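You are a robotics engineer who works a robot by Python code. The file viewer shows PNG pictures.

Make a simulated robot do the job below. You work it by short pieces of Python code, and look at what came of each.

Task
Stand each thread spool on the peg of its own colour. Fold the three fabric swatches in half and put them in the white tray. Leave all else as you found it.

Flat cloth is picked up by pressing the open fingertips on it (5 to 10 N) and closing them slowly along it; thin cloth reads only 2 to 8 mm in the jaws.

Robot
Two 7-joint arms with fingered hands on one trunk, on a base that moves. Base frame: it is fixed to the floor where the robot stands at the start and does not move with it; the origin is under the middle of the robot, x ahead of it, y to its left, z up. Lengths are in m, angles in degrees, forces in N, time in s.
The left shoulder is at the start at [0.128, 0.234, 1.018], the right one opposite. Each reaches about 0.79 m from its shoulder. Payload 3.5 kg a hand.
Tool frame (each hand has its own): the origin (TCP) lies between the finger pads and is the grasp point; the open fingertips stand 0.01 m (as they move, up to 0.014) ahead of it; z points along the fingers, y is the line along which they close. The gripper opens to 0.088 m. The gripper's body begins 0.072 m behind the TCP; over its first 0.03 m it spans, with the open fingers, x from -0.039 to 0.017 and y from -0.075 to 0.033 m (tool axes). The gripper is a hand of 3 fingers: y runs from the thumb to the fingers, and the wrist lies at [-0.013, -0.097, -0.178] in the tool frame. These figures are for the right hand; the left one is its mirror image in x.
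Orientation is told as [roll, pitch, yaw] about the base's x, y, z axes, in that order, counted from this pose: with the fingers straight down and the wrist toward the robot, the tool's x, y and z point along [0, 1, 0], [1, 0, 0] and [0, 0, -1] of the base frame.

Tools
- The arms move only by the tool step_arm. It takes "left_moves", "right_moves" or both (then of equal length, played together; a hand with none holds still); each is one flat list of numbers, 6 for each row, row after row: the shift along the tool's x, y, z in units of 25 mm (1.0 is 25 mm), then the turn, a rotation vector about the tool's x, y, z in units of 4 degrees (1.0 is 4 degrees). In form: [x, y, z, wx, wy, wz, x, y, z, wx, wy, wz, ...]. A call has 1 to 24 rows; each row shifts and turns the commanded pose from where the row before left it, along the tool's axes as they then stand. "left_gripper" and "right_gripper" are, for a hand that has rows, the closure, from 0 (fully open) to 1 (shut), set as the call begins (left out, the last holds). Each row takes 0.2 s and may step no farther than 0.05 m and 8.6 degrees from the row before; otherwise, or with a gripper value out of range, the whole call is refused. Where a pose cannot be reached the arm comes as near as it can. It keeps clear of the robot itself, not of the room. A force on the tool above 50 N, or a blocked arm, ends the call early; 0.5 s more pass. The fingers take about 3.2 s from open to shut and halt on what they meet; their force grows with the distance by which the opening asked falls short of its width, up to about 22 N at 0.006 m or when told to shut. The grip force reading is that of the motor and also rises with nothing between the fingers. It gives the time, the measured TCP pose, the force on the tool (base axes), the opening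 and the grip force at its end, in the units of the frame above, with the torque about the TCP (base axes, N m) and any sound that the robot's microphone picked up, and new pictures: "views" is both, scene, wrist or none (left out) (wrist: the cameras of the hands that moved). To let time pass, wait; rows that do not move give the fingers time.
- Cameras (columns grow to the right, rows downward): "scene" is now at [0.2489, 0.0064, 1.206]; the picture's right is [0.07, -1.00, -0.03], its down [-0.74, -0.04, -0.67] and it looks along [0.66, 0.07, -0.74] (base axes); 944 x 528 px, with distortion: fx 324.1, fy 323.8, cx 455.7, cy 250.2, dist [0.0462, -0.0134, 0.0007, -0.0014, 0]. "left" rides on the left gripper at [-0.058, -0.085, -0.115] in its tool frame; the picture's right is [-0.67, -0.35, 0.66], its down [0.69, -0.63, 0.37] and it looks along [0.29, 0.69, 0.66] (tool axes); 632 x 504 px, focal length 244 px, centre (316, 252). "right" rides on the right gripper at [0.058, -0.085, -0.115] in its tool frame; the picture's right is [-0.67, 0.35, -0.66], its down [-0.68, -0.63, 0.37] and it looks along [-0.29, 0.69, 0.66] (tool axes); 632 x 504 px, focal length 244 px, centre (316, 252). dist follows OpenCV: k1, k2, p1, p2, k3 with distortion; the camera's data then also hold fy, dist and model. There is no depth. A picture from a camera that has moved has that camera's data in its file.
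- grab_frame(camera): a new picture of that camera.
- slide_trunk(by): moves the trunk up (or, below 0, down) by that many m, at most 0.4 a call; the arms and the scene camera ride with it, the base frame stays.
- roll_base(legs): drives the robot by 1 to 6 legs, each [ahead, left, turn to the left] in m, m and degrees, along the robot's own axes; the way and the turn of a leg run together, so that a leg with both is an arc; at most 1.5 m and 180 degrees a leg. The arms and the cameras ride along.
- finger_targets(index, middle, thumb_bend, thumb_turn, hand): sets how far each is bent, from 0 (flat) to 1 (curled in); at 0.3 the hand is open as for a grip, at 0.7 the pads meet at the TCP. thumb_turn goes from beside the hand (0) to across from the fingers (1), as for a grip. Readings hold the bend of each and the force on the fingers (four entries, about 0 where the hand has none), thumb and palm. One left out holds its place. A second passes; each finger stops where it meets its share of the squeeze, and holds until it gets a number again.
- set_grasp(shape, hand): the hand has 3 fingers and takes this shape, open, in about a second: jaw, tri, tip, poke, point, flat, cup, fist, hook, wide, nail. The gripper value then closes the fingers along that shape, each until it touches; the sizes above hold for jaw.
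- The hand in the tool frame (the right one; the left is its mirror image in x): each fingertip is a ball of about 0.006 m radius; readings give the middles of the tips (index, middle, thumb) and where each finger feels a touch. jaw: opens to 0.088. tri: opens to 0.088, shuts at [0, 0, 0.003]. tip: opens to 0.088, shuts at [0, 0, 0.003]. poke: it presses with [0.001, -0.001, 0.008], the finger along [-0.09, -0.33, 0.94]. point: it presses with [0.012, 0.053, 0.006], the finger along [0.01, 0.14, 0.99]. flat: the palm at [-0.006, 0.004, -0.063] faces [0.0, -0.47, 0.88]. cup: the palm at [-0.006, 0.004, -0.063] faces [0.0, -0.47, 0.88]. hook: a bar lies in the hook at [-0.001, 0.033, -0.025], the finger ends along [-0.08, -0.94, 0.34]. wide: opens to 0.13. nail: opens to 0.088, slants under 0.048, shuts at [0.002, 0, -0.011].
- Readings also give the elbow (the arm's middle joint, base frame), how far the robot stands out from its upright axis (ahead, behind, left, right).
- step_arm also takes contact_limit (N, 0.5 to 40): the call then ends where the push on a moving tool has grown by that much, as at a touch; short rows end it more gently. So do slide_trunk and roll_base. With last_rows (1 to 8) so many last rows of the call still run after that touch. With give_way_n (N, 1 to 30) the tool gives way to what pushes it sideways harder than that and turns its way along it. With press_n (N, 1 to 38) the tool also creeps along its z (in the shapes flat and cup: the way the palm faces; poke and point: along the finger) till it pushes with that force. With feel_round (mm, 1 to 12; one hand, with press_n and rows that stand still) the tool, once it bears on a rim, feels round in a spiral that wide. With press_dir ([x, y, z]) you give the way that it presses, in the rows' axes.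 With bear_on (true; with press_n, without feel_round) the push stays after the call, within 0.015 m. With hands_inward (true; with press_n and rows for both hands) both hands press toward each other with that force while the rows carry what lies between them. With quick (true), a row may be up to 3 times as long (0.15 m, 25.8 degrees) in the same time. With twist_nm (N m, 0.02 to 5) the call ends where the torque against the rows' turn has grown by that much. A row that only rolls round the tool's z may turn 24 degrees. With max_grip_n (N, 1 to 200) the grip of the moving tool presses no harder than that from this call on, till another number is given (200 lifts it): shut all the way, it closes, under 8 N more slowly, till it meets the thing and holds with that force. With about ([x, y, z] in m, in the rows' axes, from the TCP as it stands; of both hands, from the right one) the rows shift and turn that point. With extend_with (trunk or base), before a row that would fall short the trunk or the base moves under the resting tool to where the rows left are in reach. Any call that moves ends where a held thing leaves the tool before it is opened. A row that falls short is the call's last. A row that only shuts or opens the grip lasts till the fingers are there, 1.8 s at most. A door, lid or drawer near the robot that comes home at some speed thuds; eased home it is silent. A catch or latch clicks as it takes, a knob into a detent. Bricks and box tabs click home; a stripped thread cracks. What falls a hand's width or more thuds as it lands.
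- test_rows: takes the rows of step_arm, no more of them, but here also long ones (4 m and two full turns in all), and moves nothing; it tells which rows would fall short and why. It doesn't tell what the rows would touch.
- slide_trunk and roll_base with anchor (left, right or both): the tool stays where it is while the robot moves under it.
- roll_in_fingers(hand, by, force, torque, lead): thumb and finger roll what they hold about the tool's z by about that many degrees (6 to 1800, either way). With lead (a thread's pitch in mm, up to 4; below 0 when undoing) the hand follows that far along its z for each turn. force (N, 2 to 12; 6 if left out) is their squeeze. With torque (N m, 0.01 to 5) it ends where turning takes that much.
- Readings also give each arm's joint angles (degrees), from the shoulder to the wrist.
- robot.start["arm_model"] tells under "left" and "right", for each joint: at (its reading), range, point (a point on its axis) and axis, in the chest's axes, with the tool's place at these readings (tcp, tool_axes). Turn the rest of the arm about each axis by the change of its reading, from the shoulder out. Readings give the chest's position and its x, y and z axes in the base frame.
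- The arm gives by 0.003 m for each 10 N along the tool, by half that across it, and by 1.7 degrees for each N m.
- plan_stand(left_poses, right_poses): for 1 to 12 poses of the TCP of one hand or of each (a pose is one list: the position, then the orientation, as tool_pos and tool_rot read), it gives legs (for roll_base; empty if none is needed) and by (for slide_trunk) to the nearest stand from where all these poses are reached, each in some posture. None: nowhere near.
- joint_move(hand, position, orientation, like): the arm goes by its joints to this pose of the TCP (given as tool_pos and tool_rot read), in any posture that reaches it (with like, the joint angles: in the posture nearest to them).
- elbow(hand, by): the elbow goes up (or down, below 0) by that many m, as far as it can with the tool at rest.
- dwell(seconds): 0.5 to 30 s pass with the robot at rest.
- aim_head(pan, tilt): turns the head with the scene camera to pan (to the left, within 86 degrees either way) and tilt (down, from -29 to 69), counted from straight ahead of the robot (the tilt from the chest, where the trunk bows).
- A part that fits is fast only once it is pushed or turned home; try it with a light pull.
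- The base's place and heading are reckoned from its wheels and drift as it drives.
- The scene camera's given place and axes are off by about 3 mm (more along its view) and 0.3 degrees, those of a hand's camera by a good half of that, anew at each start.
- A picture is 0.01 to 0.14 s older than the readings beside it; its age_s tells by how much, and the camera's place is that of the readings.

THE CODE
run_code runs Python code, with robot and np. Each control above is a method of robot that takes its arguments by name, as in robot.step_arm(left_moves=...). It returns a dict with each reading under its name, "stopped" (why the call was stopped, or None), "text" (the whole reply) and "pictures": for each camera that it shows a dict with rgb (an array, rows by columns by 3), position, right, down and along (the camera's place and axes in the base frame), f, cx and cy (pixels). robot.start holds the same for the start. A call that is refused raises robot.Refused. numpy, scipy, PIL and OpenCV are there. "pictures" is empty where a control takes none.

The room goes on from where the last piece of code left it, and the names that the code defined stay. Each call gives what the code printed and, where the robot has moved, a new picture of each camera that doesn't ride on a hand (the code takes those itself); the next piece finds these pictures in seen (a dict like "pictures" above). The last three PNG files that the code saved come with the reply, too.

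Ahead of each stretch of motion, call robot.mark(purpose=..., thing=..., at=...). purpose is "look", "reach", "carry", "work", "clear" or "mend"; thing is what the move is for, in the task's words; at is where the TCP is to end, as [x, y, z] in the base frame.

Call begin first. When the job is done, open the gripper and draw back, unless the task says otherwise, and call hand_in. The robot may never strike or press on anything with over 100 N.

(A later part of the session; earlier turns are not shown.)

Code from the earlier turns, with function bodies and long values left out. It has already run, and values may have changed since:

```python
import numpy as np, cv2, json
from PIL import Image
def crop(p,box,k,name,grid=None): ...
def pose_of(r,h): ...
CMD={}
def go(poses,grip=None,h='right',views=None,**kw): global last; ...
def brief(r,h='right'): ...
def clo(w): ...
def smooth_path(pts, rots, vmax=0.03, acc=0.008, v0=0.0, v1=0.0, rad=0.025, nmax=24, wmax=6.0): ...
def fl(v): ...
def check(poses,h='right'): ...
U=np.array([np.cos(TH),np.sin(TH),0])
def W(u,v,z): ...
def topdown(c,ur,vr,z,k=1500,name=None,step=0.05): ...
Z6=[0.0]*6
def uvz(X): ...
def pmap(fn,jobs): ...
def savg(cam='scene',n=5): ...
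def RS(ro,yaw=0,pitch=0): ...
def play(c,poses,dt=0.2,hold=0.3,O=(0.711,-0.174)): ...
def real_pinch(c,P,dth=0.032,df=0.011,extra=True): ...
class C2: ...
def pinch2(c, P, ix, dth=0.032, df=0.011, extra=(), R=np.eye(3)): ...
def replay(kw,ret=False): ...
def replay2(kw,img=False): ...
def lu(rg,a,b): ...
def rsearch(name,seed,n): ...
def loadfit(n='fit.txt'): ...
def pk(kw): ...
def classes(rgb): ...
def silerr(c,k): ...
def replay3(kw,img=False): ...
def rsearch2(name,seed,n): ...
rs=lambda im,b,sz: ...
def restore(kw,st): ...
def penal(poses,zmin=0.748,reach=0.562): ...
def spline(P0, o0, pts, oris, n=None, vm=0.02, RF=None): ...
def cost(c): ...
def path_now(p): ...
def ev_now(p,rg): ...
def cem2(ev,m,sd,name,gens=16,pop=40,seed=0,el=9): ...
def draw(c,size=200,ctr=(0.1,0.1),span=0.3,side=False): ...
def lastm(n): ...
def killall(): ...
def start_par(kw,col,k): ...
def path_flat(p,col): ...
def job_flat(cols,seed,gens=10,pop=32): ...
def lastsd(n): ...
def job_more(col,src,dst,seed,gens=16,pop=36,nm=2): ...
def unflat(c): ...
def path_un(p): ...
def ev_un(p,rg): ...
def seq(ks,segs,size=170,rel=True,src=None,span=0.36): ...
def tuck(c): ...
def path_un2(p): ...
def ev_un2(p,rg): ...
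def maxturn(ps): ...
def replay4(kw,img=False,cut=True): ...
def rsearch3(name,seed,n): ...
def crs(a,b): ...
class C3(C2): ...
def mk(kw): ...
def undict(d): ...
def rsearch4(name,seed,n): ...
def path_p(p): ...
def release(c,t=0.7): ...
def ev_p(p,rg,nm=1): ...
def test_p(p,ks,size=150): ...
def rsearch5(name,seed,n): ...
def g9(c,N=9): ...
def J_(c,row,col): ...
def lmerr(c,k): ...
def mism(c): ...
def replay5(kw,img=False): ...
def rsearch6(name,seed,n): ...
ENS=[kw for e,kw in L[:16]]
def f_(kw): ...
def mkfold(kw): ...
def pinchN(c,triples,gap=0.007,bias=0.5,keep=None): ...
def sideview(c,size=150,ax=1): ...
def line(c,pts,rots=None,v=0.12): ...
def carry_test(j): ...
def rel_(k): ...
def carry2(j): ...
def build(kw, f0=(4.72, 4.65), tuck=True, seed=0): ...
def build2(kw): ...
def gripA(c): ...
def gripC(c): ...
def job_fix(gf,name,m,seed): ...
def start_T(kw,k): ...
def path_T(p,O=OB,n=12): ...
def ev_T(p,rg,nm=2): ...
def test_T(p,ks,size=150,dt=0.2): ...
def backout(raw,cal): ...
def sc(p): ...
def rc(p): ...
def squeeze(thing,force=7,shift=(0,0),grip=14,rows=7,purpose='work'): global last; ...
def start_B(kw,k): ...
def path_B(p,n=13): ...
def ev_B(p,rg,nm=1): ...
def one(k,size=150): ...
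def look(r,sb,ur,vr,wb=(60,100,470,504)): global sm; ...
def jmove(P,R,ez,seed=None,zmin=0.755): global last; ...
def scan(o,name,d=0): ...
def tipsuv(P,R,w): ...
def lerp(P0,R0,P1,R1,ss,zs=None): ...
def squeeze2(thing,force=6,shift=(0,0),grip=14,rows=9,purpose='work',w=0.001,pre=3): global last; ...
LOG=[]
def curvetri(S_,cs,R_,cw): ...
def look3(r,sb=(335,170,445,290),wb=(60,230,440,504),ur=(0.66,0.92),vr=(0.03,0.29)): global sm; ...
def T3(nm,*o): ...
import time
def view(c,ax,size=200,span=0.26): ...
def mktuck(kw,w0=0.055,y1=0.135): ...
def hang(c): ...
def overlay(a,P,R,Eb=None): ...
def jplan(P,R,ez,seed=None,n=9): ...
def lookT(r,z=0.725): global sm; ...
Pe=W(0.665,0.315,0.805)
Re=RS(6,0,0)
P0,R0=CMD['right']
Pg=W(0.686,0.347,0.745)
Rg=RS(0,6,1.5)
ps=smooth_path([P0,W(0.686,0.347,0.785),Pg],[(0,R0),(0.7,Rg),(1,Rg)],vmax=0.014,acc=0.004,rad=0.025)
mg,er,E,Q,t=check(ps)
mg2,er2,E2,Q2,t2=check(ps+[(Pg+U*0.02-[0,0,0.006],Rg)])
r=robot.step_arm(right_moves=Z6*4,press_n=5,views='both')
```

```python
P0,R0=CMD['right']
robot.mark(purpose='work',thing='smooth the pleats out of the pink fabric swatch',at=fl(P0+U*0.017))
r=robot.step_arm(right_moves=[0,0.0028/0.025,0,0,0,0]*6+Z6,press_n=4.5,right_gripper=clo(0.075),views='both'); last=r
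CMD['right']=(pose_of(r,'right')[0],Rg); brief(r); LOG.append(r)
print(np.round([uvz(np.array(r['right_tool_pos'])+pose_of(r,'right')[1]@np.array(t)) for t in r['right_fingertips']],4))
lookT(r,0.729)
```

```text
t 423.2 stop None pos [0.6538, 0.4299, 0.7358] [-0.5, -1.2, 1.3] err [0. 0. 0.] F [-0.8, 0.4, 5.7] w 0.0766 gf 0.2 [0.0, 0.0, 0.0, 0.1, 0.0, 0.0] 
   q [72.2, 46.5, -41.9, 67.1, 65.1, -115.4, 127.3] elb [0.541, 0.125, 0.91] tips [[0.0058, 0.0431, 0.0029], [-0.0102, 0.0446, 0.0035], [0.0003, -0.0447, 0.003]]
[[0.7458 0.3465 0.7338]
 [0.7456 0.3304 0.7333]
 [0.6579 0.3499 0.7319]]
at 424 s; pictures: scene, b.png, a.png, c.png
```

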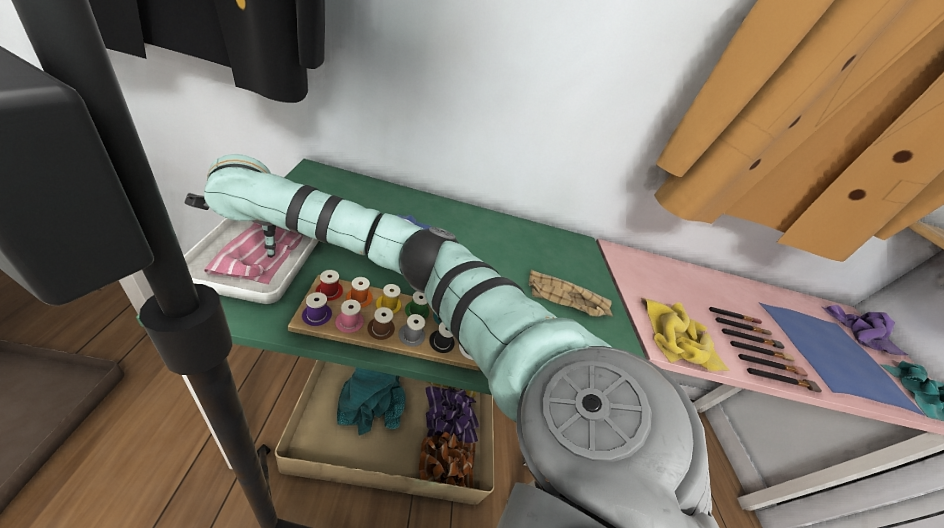

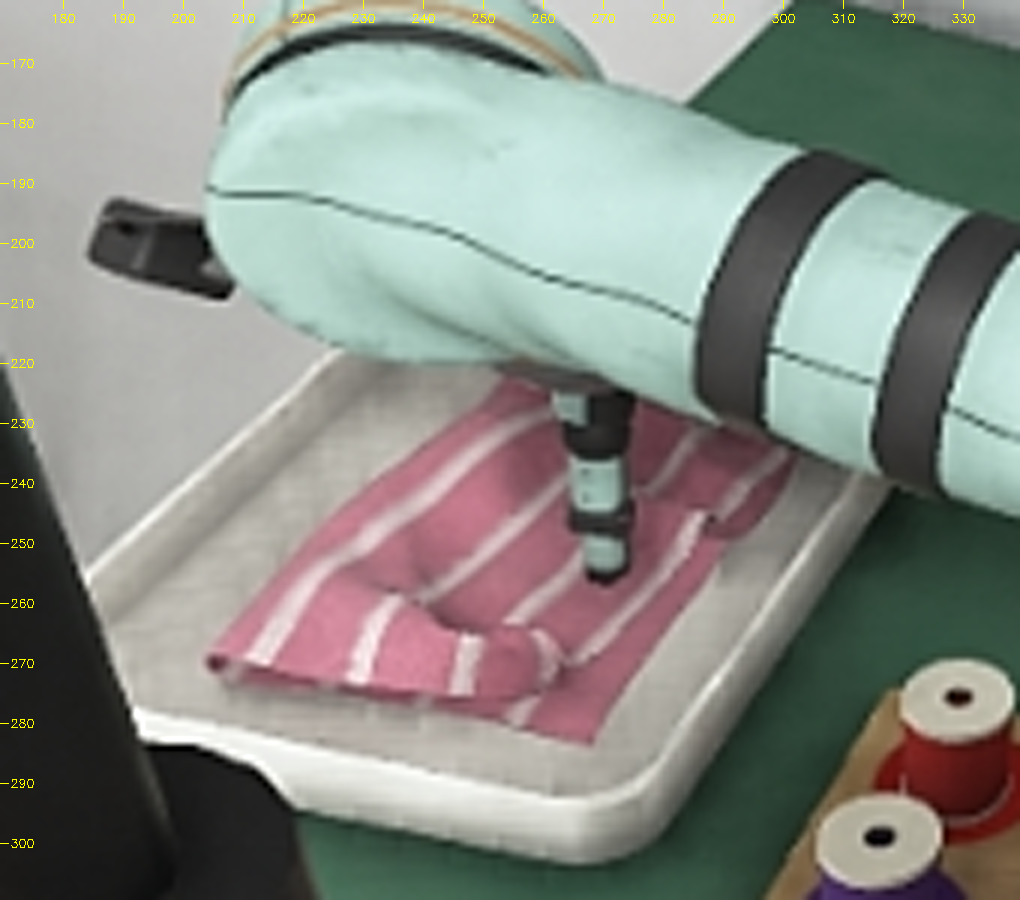

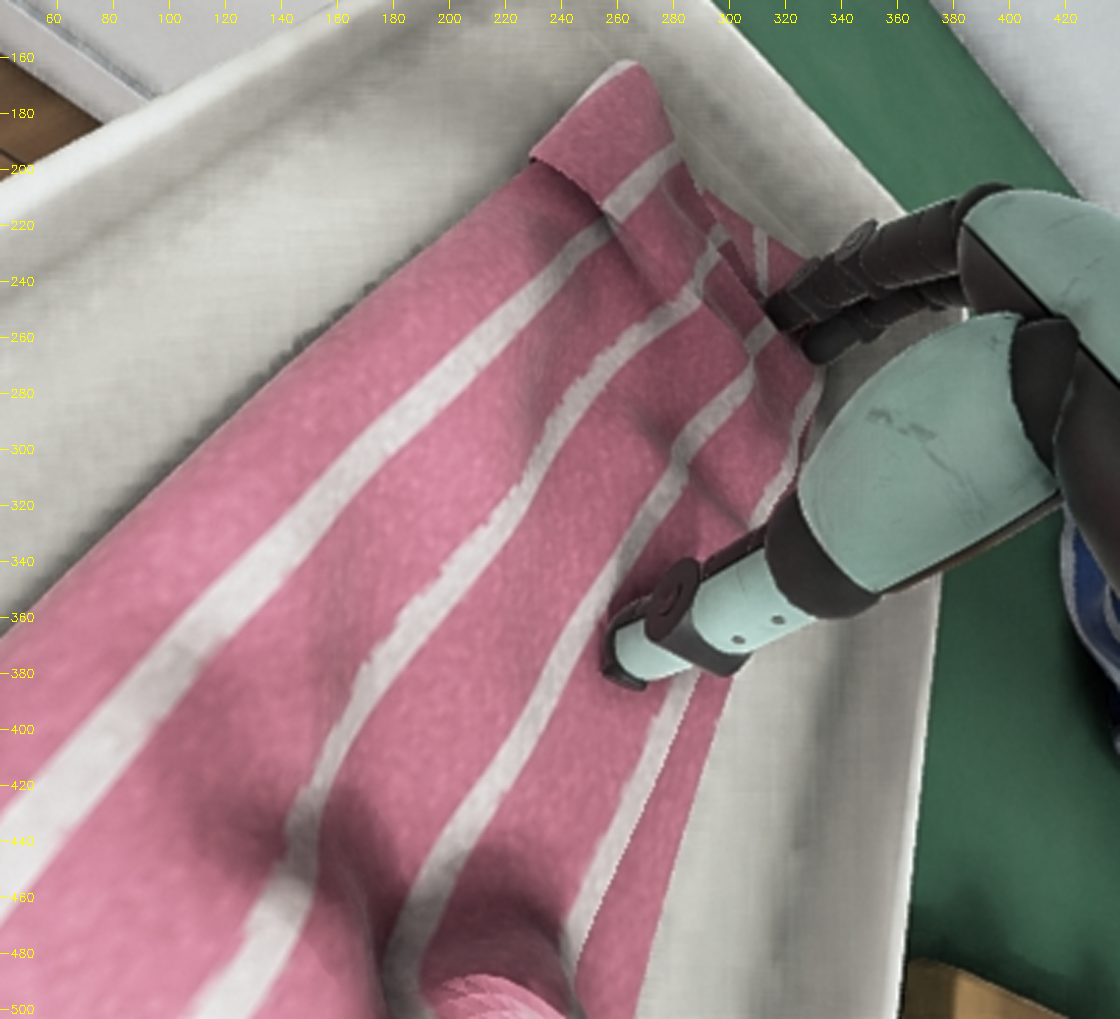

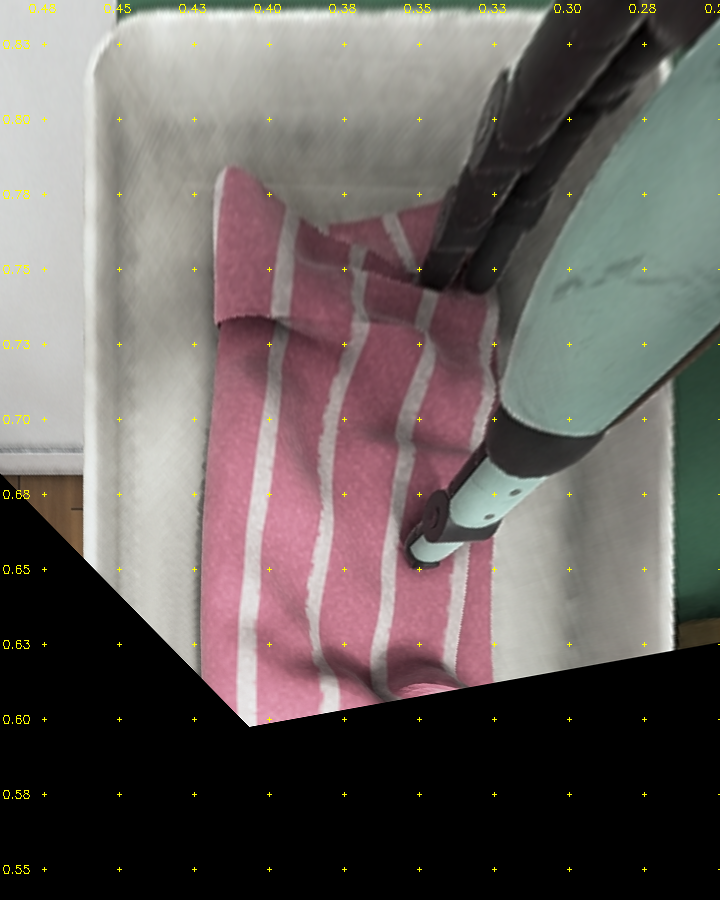

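```python
P0,R0=CMD['right']
Pe=W(0.700,0.275,0.815); Re=RS(8,-8,0)
ps=smooth_path([P0,W(0.702,0.344,0.79),Pe],[(0,R0),(0.35,R0),(1,Re)],vmax=0.018,acc=0.004,rad=0.025)
mg,er,E,Q,t=check(ps); print(len(ps),mg,er,t,Q[-1].round(0),uvz(E[-1]),E[:,2].min())
assert mg>8 and er<1e-3 and E[:,2].min()>0.86
robot.mark(purpose='clear',thing='pink fabric swatch',at=fl(Pe))
r=go(ps,views='both'); brief(r); LOG.append(r)
lookT(r,0.729); crop(r['pictures']['right'],(0,100,500,504),2.3,'a.png',20);
```

```text
12 40.915002659473345 1.6057943205886943e-07 every row is in reach [  58.   68.  -28.   98.   76. -110.  119.] [ 0.5927 -0.0594  0.9384] 0.9103172658815246
t 426.3 stop None pos [0.6618, 0.3594, 0.8126] [7.7, 0.4, 15.2] err [ 1.5 -0.6 -2.4] F [-0.2, 0.4, -0.5] w 0.0749 gf 0.0 [0.0, 0.0, 0.0, 0.1, 0.0, 0.0] 
   q [57.7, 67.4, -27.2, 97.5, 75.9, -110.5, 118.5] elb [0.596, 0.014, 0.935] tips [[0.0058, 0.0431, 0.0029], [-0.0102, 0.0435, 0.0037], [0.0003, -0.0443, 0.0031]]
at 426 s; pictures: scene, b.png, c.png, a.png
```

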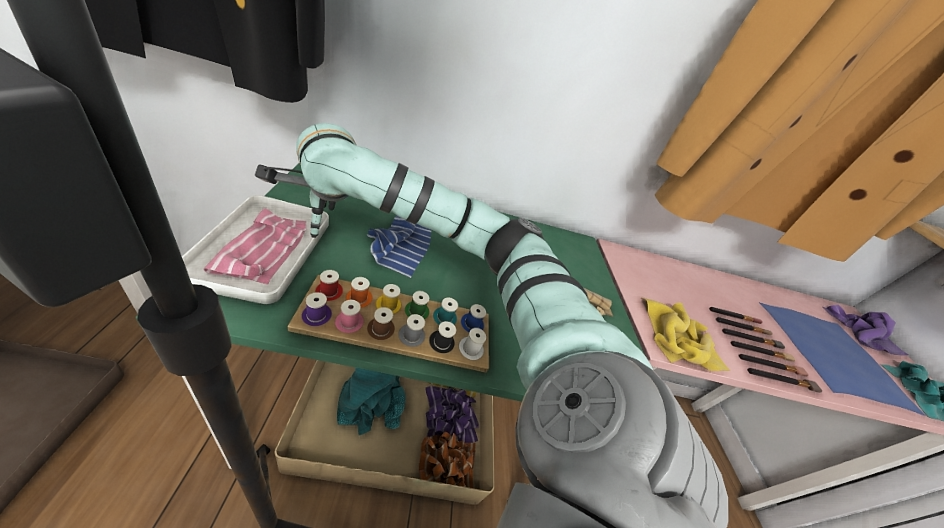

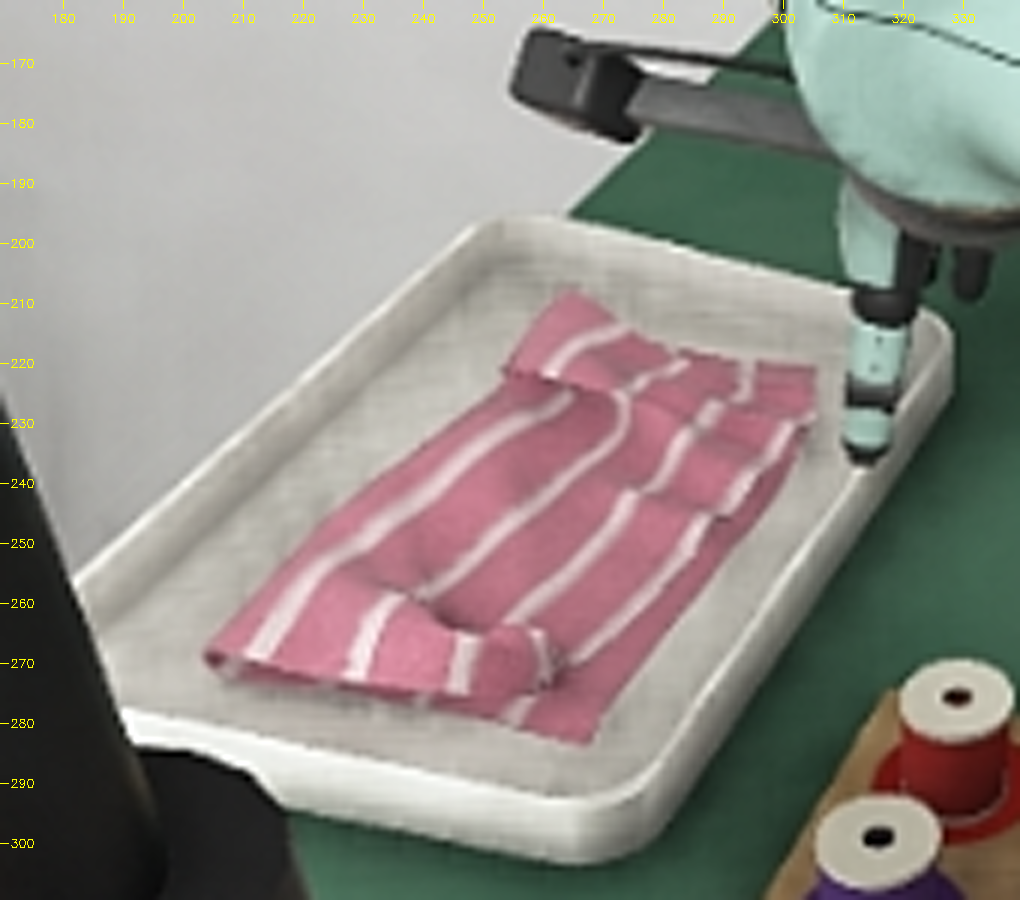

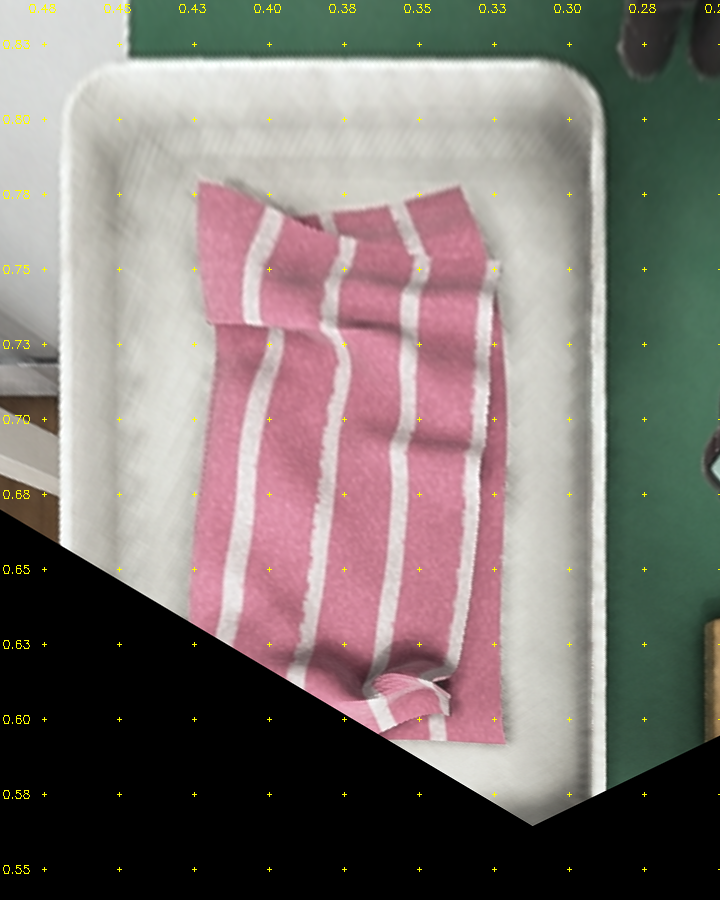

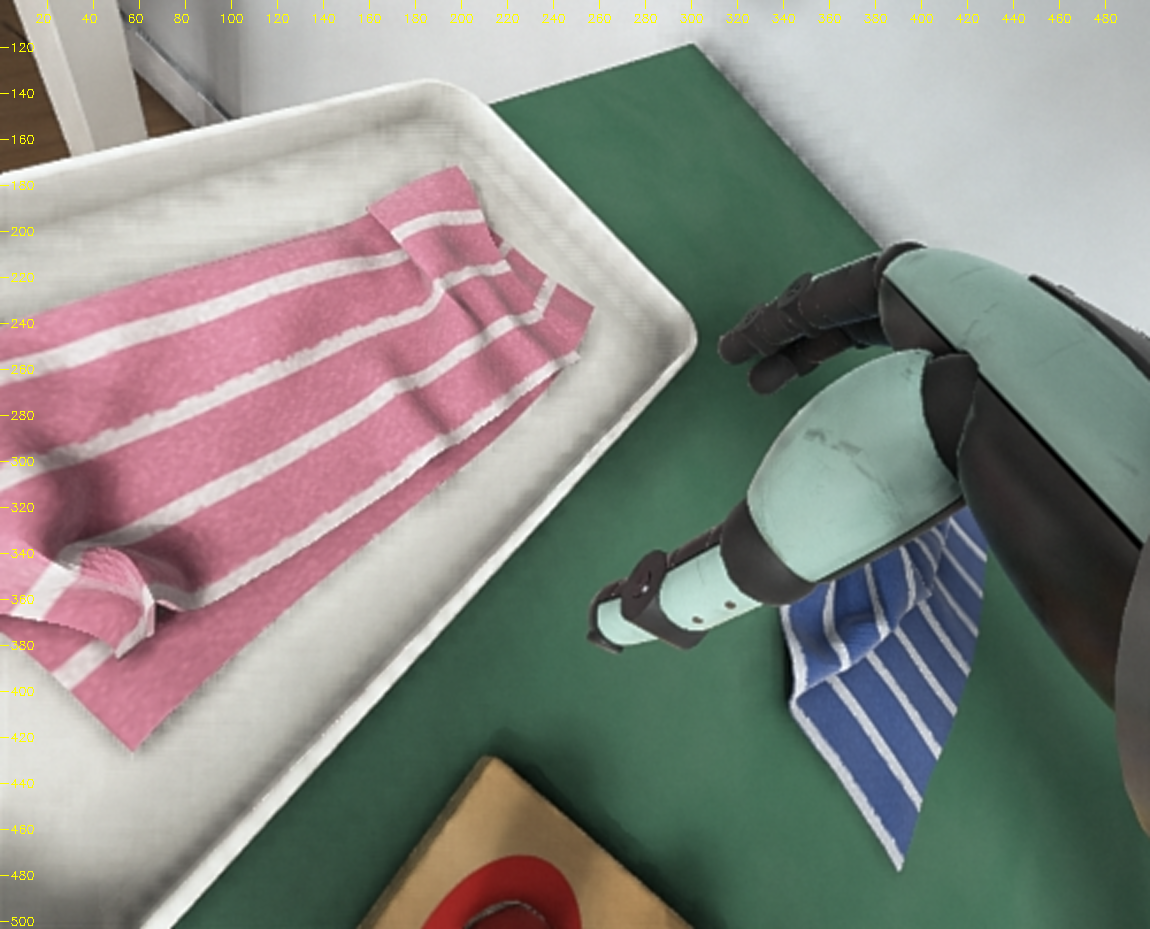

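```python
def ideaA(kw,rollang=70,hold2=False,off=0):
    c=mk(kw); n=c.n; iq=(n-1)//4
    # small ridge along the midline so that it buckles upward
    c.x[:,2]+=0.004*np.exp(-((c.x[:,1]-0.1)/0.02)**2)
    ix=[(n-1)*n+iq+off,(n-1)*n+n-1-iq]
    c.P=c.x[ix].mean(0); c.R=np.eye(3); c.keep(ix); l=c.loc.copy(); l2=l.copy(); l2[:,1]=[-0.002,0.002]; l2[:,2]=0.004
    c.move(c.P,t=1.5,loc=l2); ims=[view(c,'top')]
    c.move(c.P+[-0.02,0,0.08],t=0.8); ims.append(view(c,'front'))
    c.move(c.P+[-0.07,0,0.16],t=1.2); c.move(c.P,t=1.0); ims+=[view(c,'front'),view(c,'right'),view(c,'below')]
    zl=c.P[2]-c.x[:,2].min(); P=c.P.copy(); P[2]=zl-0.003; c.move(P,t=0.5)
    for dy,z in [(0.03,zl-0.012),(0.08,zl-0.04),(0.13,zl-0.09),(0.165,0.055),(0.185,0.02)]: c.move([P[0],P[1]+dy,z],t=0.5)
    c.settle(0.6); ims.append(view(c,'top'))
    X=c.x.reshape(n,n,3); d=np.linalg.norm(X-X[:,::-1],axis=2)
    return np.hstack(ims),(d[0,0].round(3),d[-1,0].round(3),d.mean().round(3))
jobs=[]
for k,f in ((0,1.0),(3,0.75),(5,0.6),(7,0.5)):
    kw=dict(ENS[k]); kw['bh']*=f; kw['bl']*=f; jobs.append(kw)
t0=time.time(); res=pmap(ideaA,jobs); print(time.time()-t0,[x[1] for x in res])
Image.fromarray(np.vstack([x[0] for x in res])).save('a.png')
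```

```text
11.600364446640015 [(np.float64(0.107), np.float64(0.084), np.float64(0.072)), (np.float64(0.048), np.float64(0.061), np.float64(0.033)), (np.float64(0.105), np.float64(0.056), np.float64(0.051)), (np.float64(0.043), np.float64(0.067), np.float64(0.043))]
at 426 s; pictures: a.png
```

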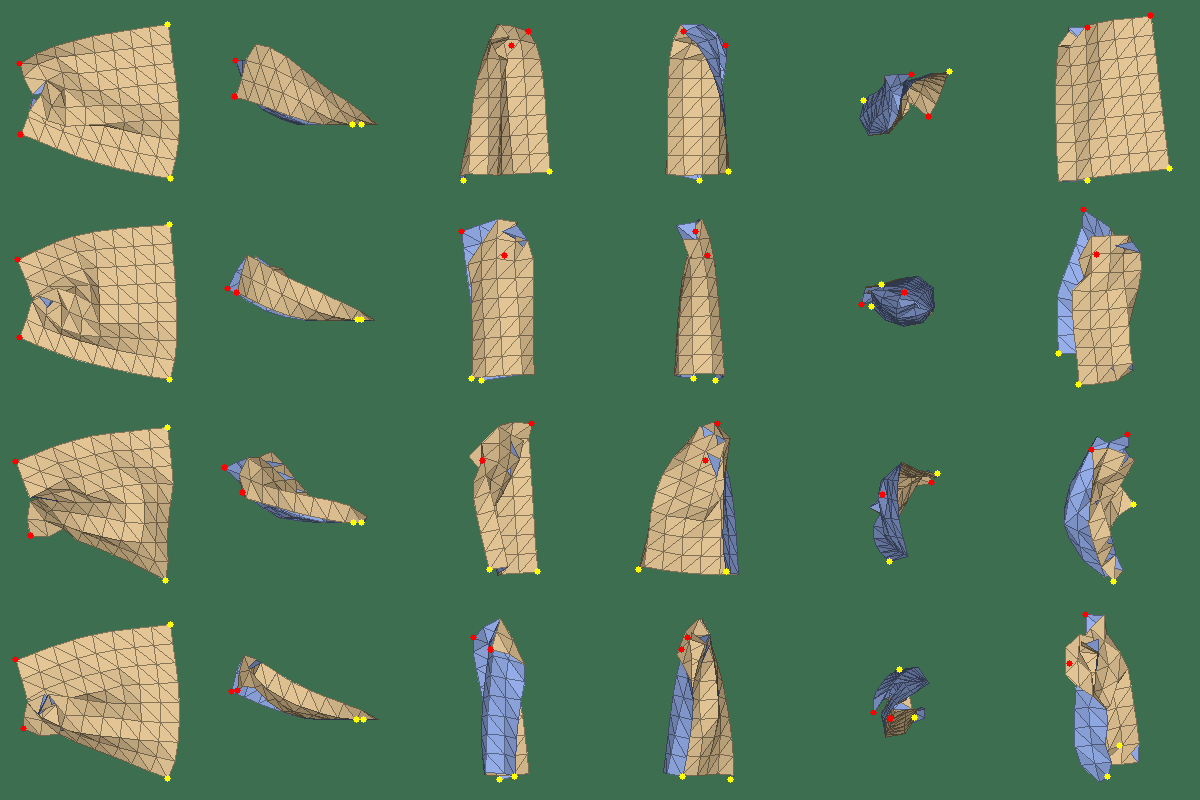

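```python
P0,R0=CMD['right']
Pe=W(0.788,0.197,0.768); Re=RS(2,14,1)
ps=smooth_path([P0,W(0.77,0.21,0.80),Pe],[(0,R0),(1,Re)],vmax=0.018,acc=0.004,rad=0.03)
mg,er,E,Q,t=check(ps); print(len(ps),mg,er,t,Q[-1].round(0),uvz(E[-1]),E[:,2].min())
assert mg>8 and er<1e-3 and E[:,2].min()>0.86
robot.mark(purpose='reach',thing='blue fabric swatch near corner',at=fl(Pe))
r=go(ps,grip=clo(0.022),views='both'); brief(r); LOG.append(r)
wm=savg('right',3); crop(wm,(180,220,400,480),4.2,'a.png',20); topdown(rc(wm),(0.69,0.87),(0.08,0.25),0.73,4800,'c.png',step=0.025); sm=savg(n=3); crop(sm,(345,195,445,290),10,'b.png',10);
```

```text
12 45.55075501986549 1.0603768613540317e-07 every row is in reach [  55.   69.  -29.   83.   73. -113.  126.] [ 0.593  -0.0717  0.933 ] 0.9329613078278418
t 429.6 stop None pos [0.7577, 0.2936, 0.7658] [1.7, -0.3, -6.7] err [ 0.4 -0.  -2.2] F [0.1, 1.2, -0.9] w 0.0202 gf 0.0 [0.0, 0.1, 0.1, 0.1, 0.0, 0.1] 
   q [54.9, 68.6, -28.7, 82.2, 73.2, -112.8, 125.6] elb [0.597, 0.002, 0.932] tips [[0.0045, 0.0159, 0.0036], [-0.0103, 0.0169, 0.0026], [0.0004, -0.0176, 0.0024]]
at 430 s; pictures: scene, a.png, c.png, b.png
```

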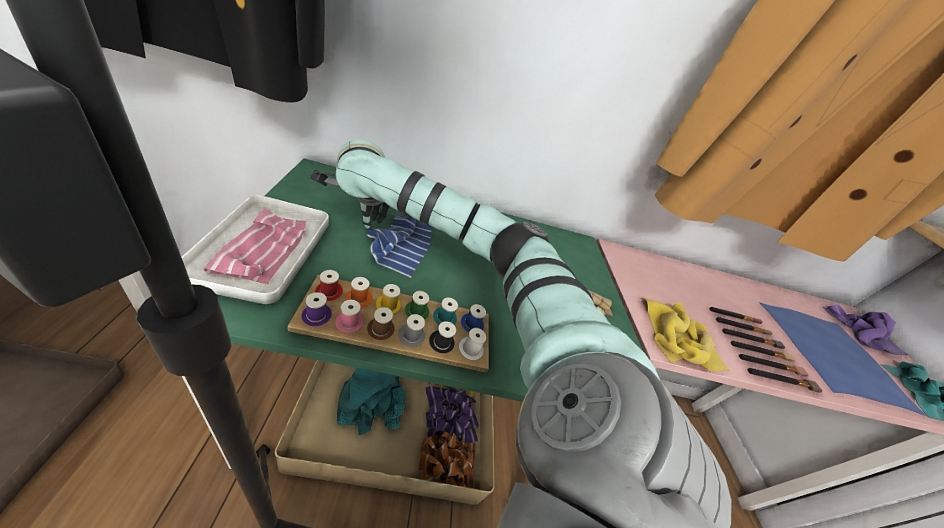

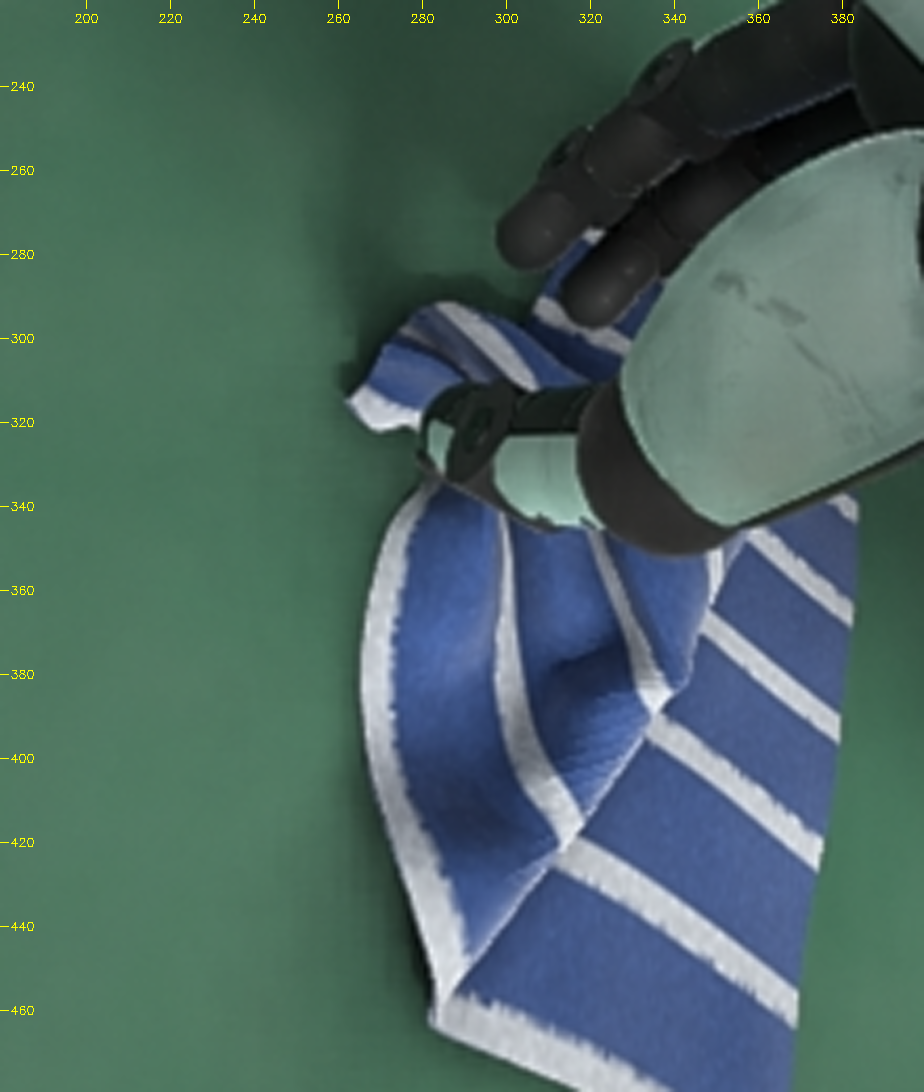

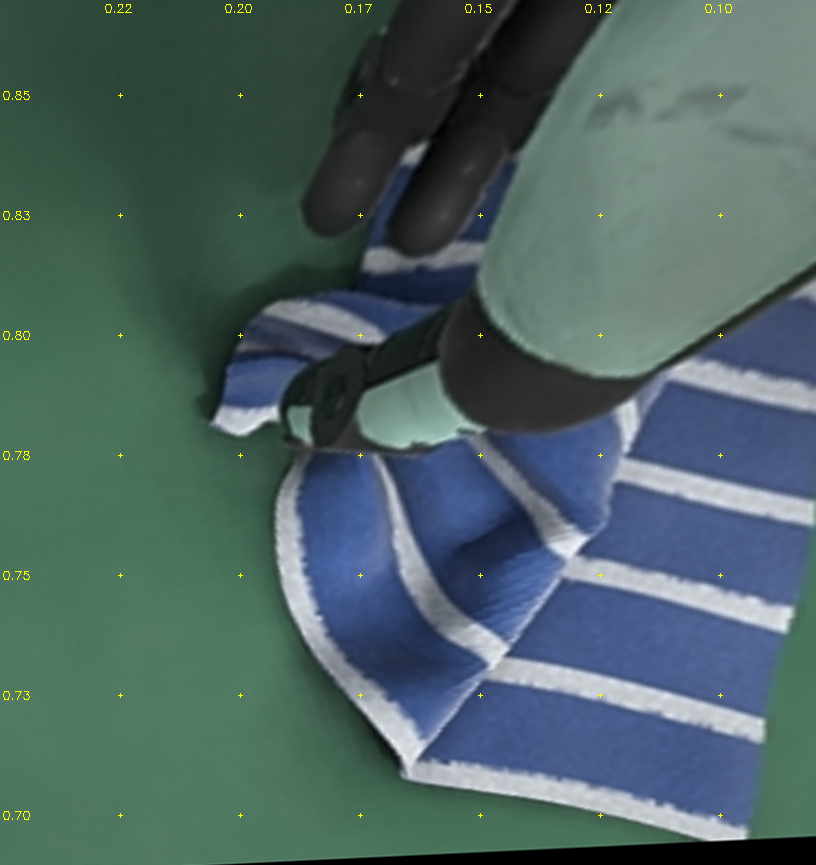

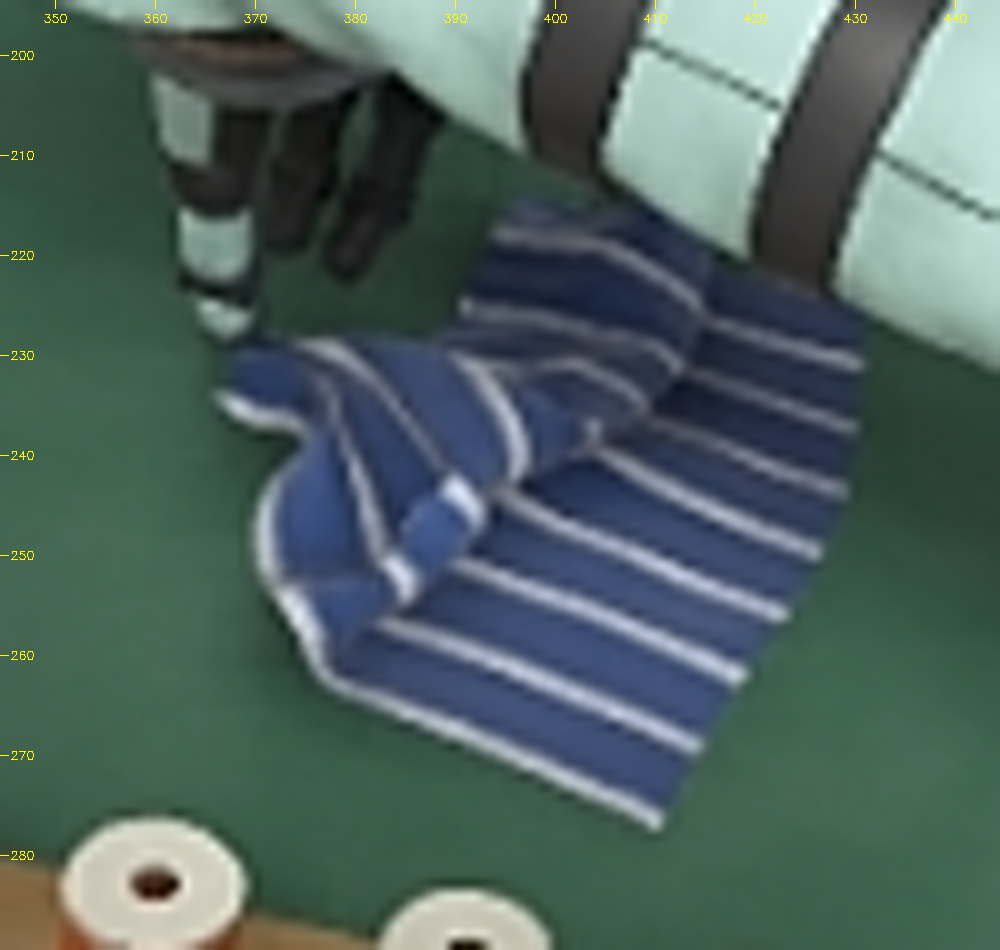

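```python
import time, inspect
g=robot.grab_frame(camera='right'); print(g.keys())
rr={'pictures':{'right':g['pictures']['right']}}
look3(rr)
brief(last)
```

```text
dict_keys(['stopped', 'text', 'taken', 'pictures'])
t 429.6 stop None pos [0.7577, 0.2936, 0.7658] [1.7, -0.3, -6.7] err [ 0.4 -0.  -2.2] F [0.1, 1.2, -0.9] w 0.0202 gf 0.0 [0.0, 0.1, 0.1, 0.1, 0.0, 0.1] 
   q [54.9, 68.6, -28.7, 82.2, 73.2, -112.8, 125.6] elb [0.597, 0.002, 0.932] tips [[0.0045, 0.0159, 0.0036], [-0.0103, 0.0169, 0.0026], [0.0004, -0.0176, 0.0024]]
at 430 s; pictures: b.png, a.png, c.png
```

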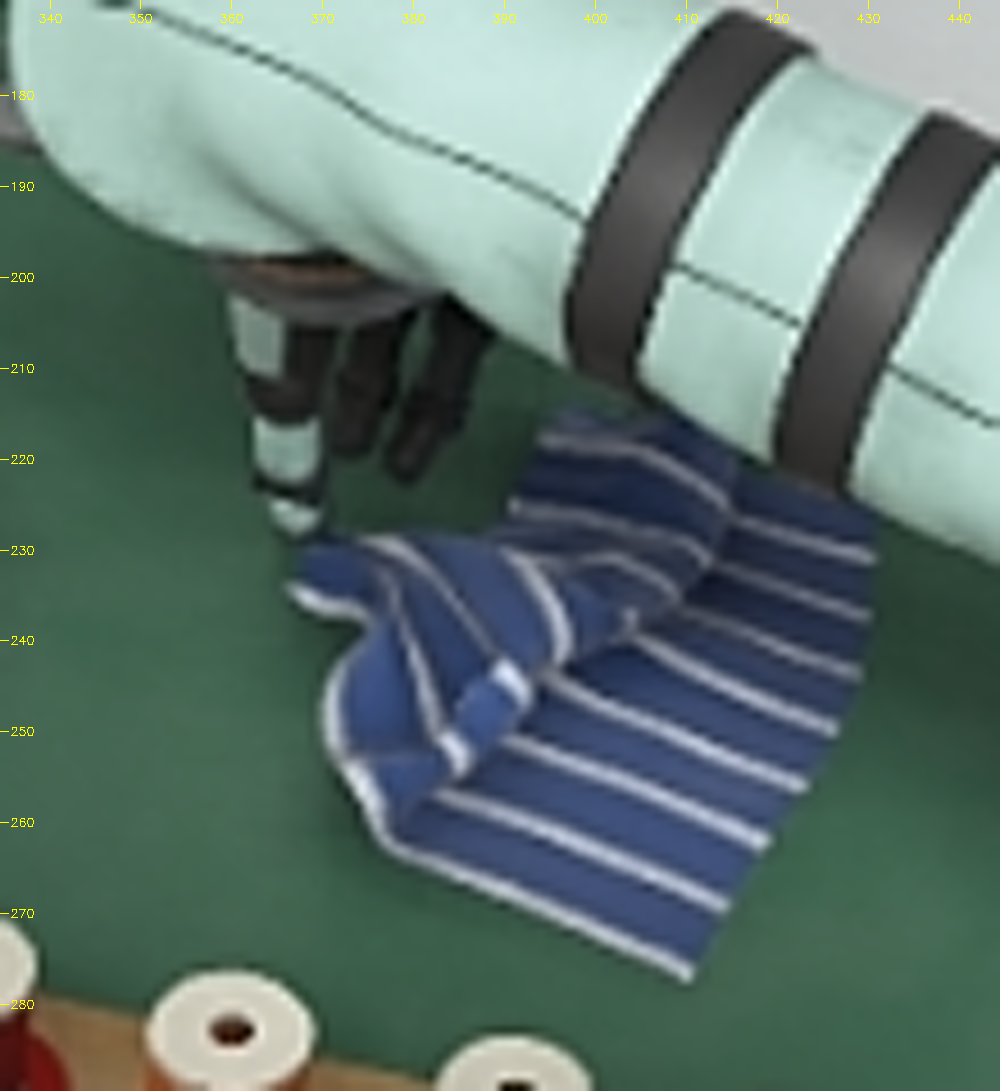

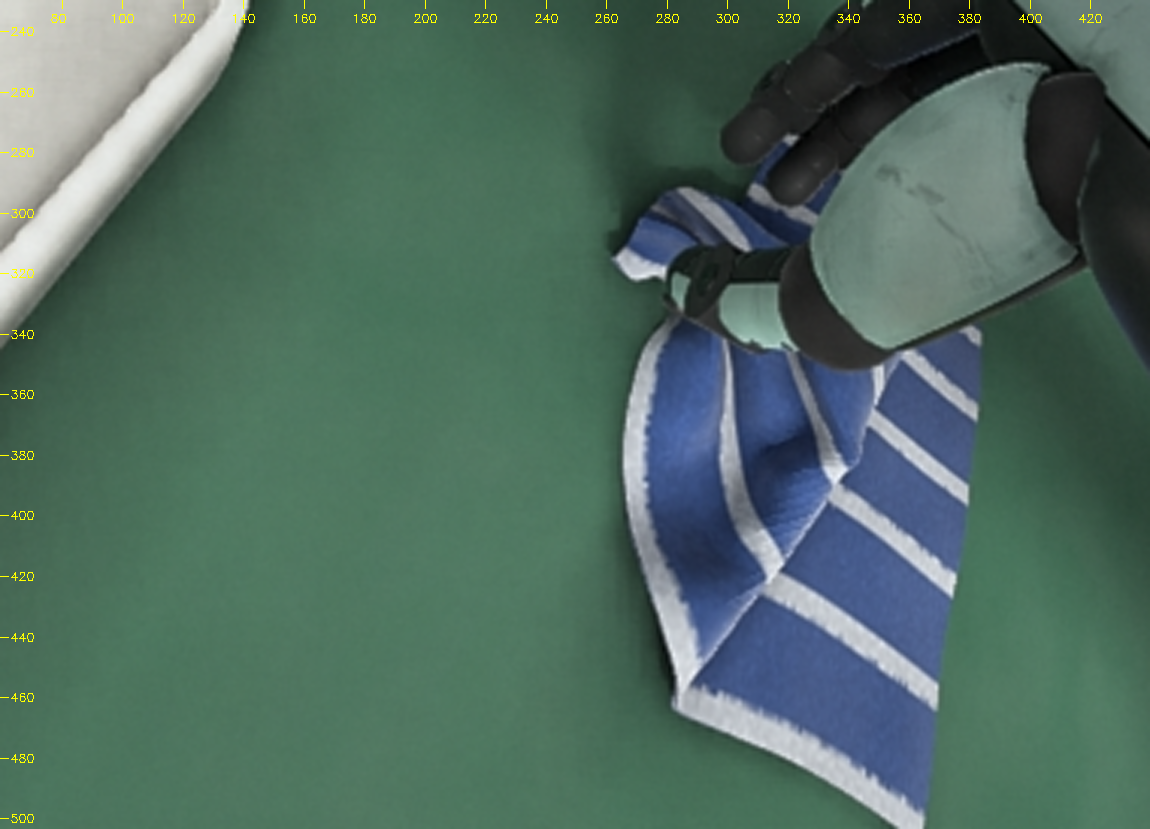

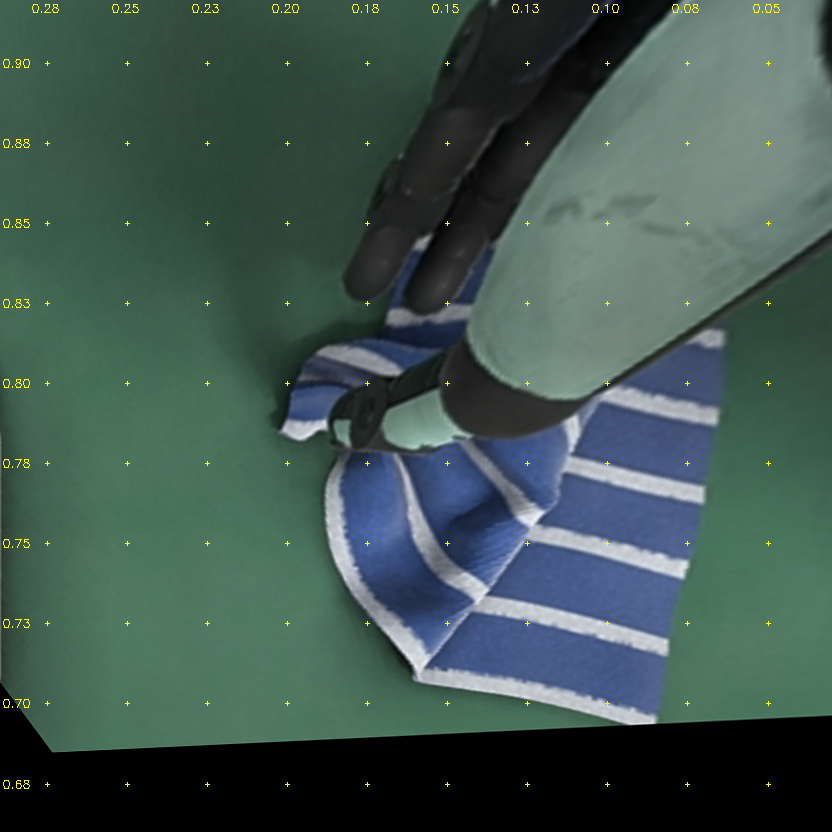

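```python
P0,R0=CMD['right']
print(uvz(P0))
P1=W(0.789,0.1955,0.7335); R1=RS(2,14,1)
print(tipsuv(P1,R1,0.020))
poses=lerp(P0,R0,P1,R1,[0.25,0.6,0.87,1.0])
mg,er,E,Q,t=check(poses); print(mg,er,E[-1],Q[-1].round(0),t)
robot.mark(purpose='reach',thing='near-left corner of the blue swatch',at=fl(P1))
r=go(poses,views='both'); brief(r)
look3(r)
```

```text
[0.788 0.197 0.768]
[array([0.8053, 0.1967, 0.7309]), array([0.8024, 0.183 , 0.7305]), array([0.7735, 0.1994, 0.7312])]
46.00981939917067 1.1058829367999267e-08 [0.5933 0.002  0.9186] [  53.   67.  -30.   81.   68. -108.  125.] every row is in reach
t 430.7 stop None pos [0.759, 0.2919, 0.7316] [1.7, -0.4, -6.7] err [ 0.5 -0.3 -1.9] F [1.0, -0.1, 1.1] w 0.0202 gf 0.1 [0.0, 0.0, 0.1, 0.0, 0.0, 0.0] 
   q [52.7, 66.5, -30.0, 80.2, 68.5, -107.5, 124.4] elb [0.593, 0.002, 0.918] tips [[0.0045, 0.0159, 0.0036], [-0.0102, 0.0161, 0.0028], [0.0004, -0.0176, 0.0024]]
at 431 s; pictures: scene, b.png, a.png, c.png
```

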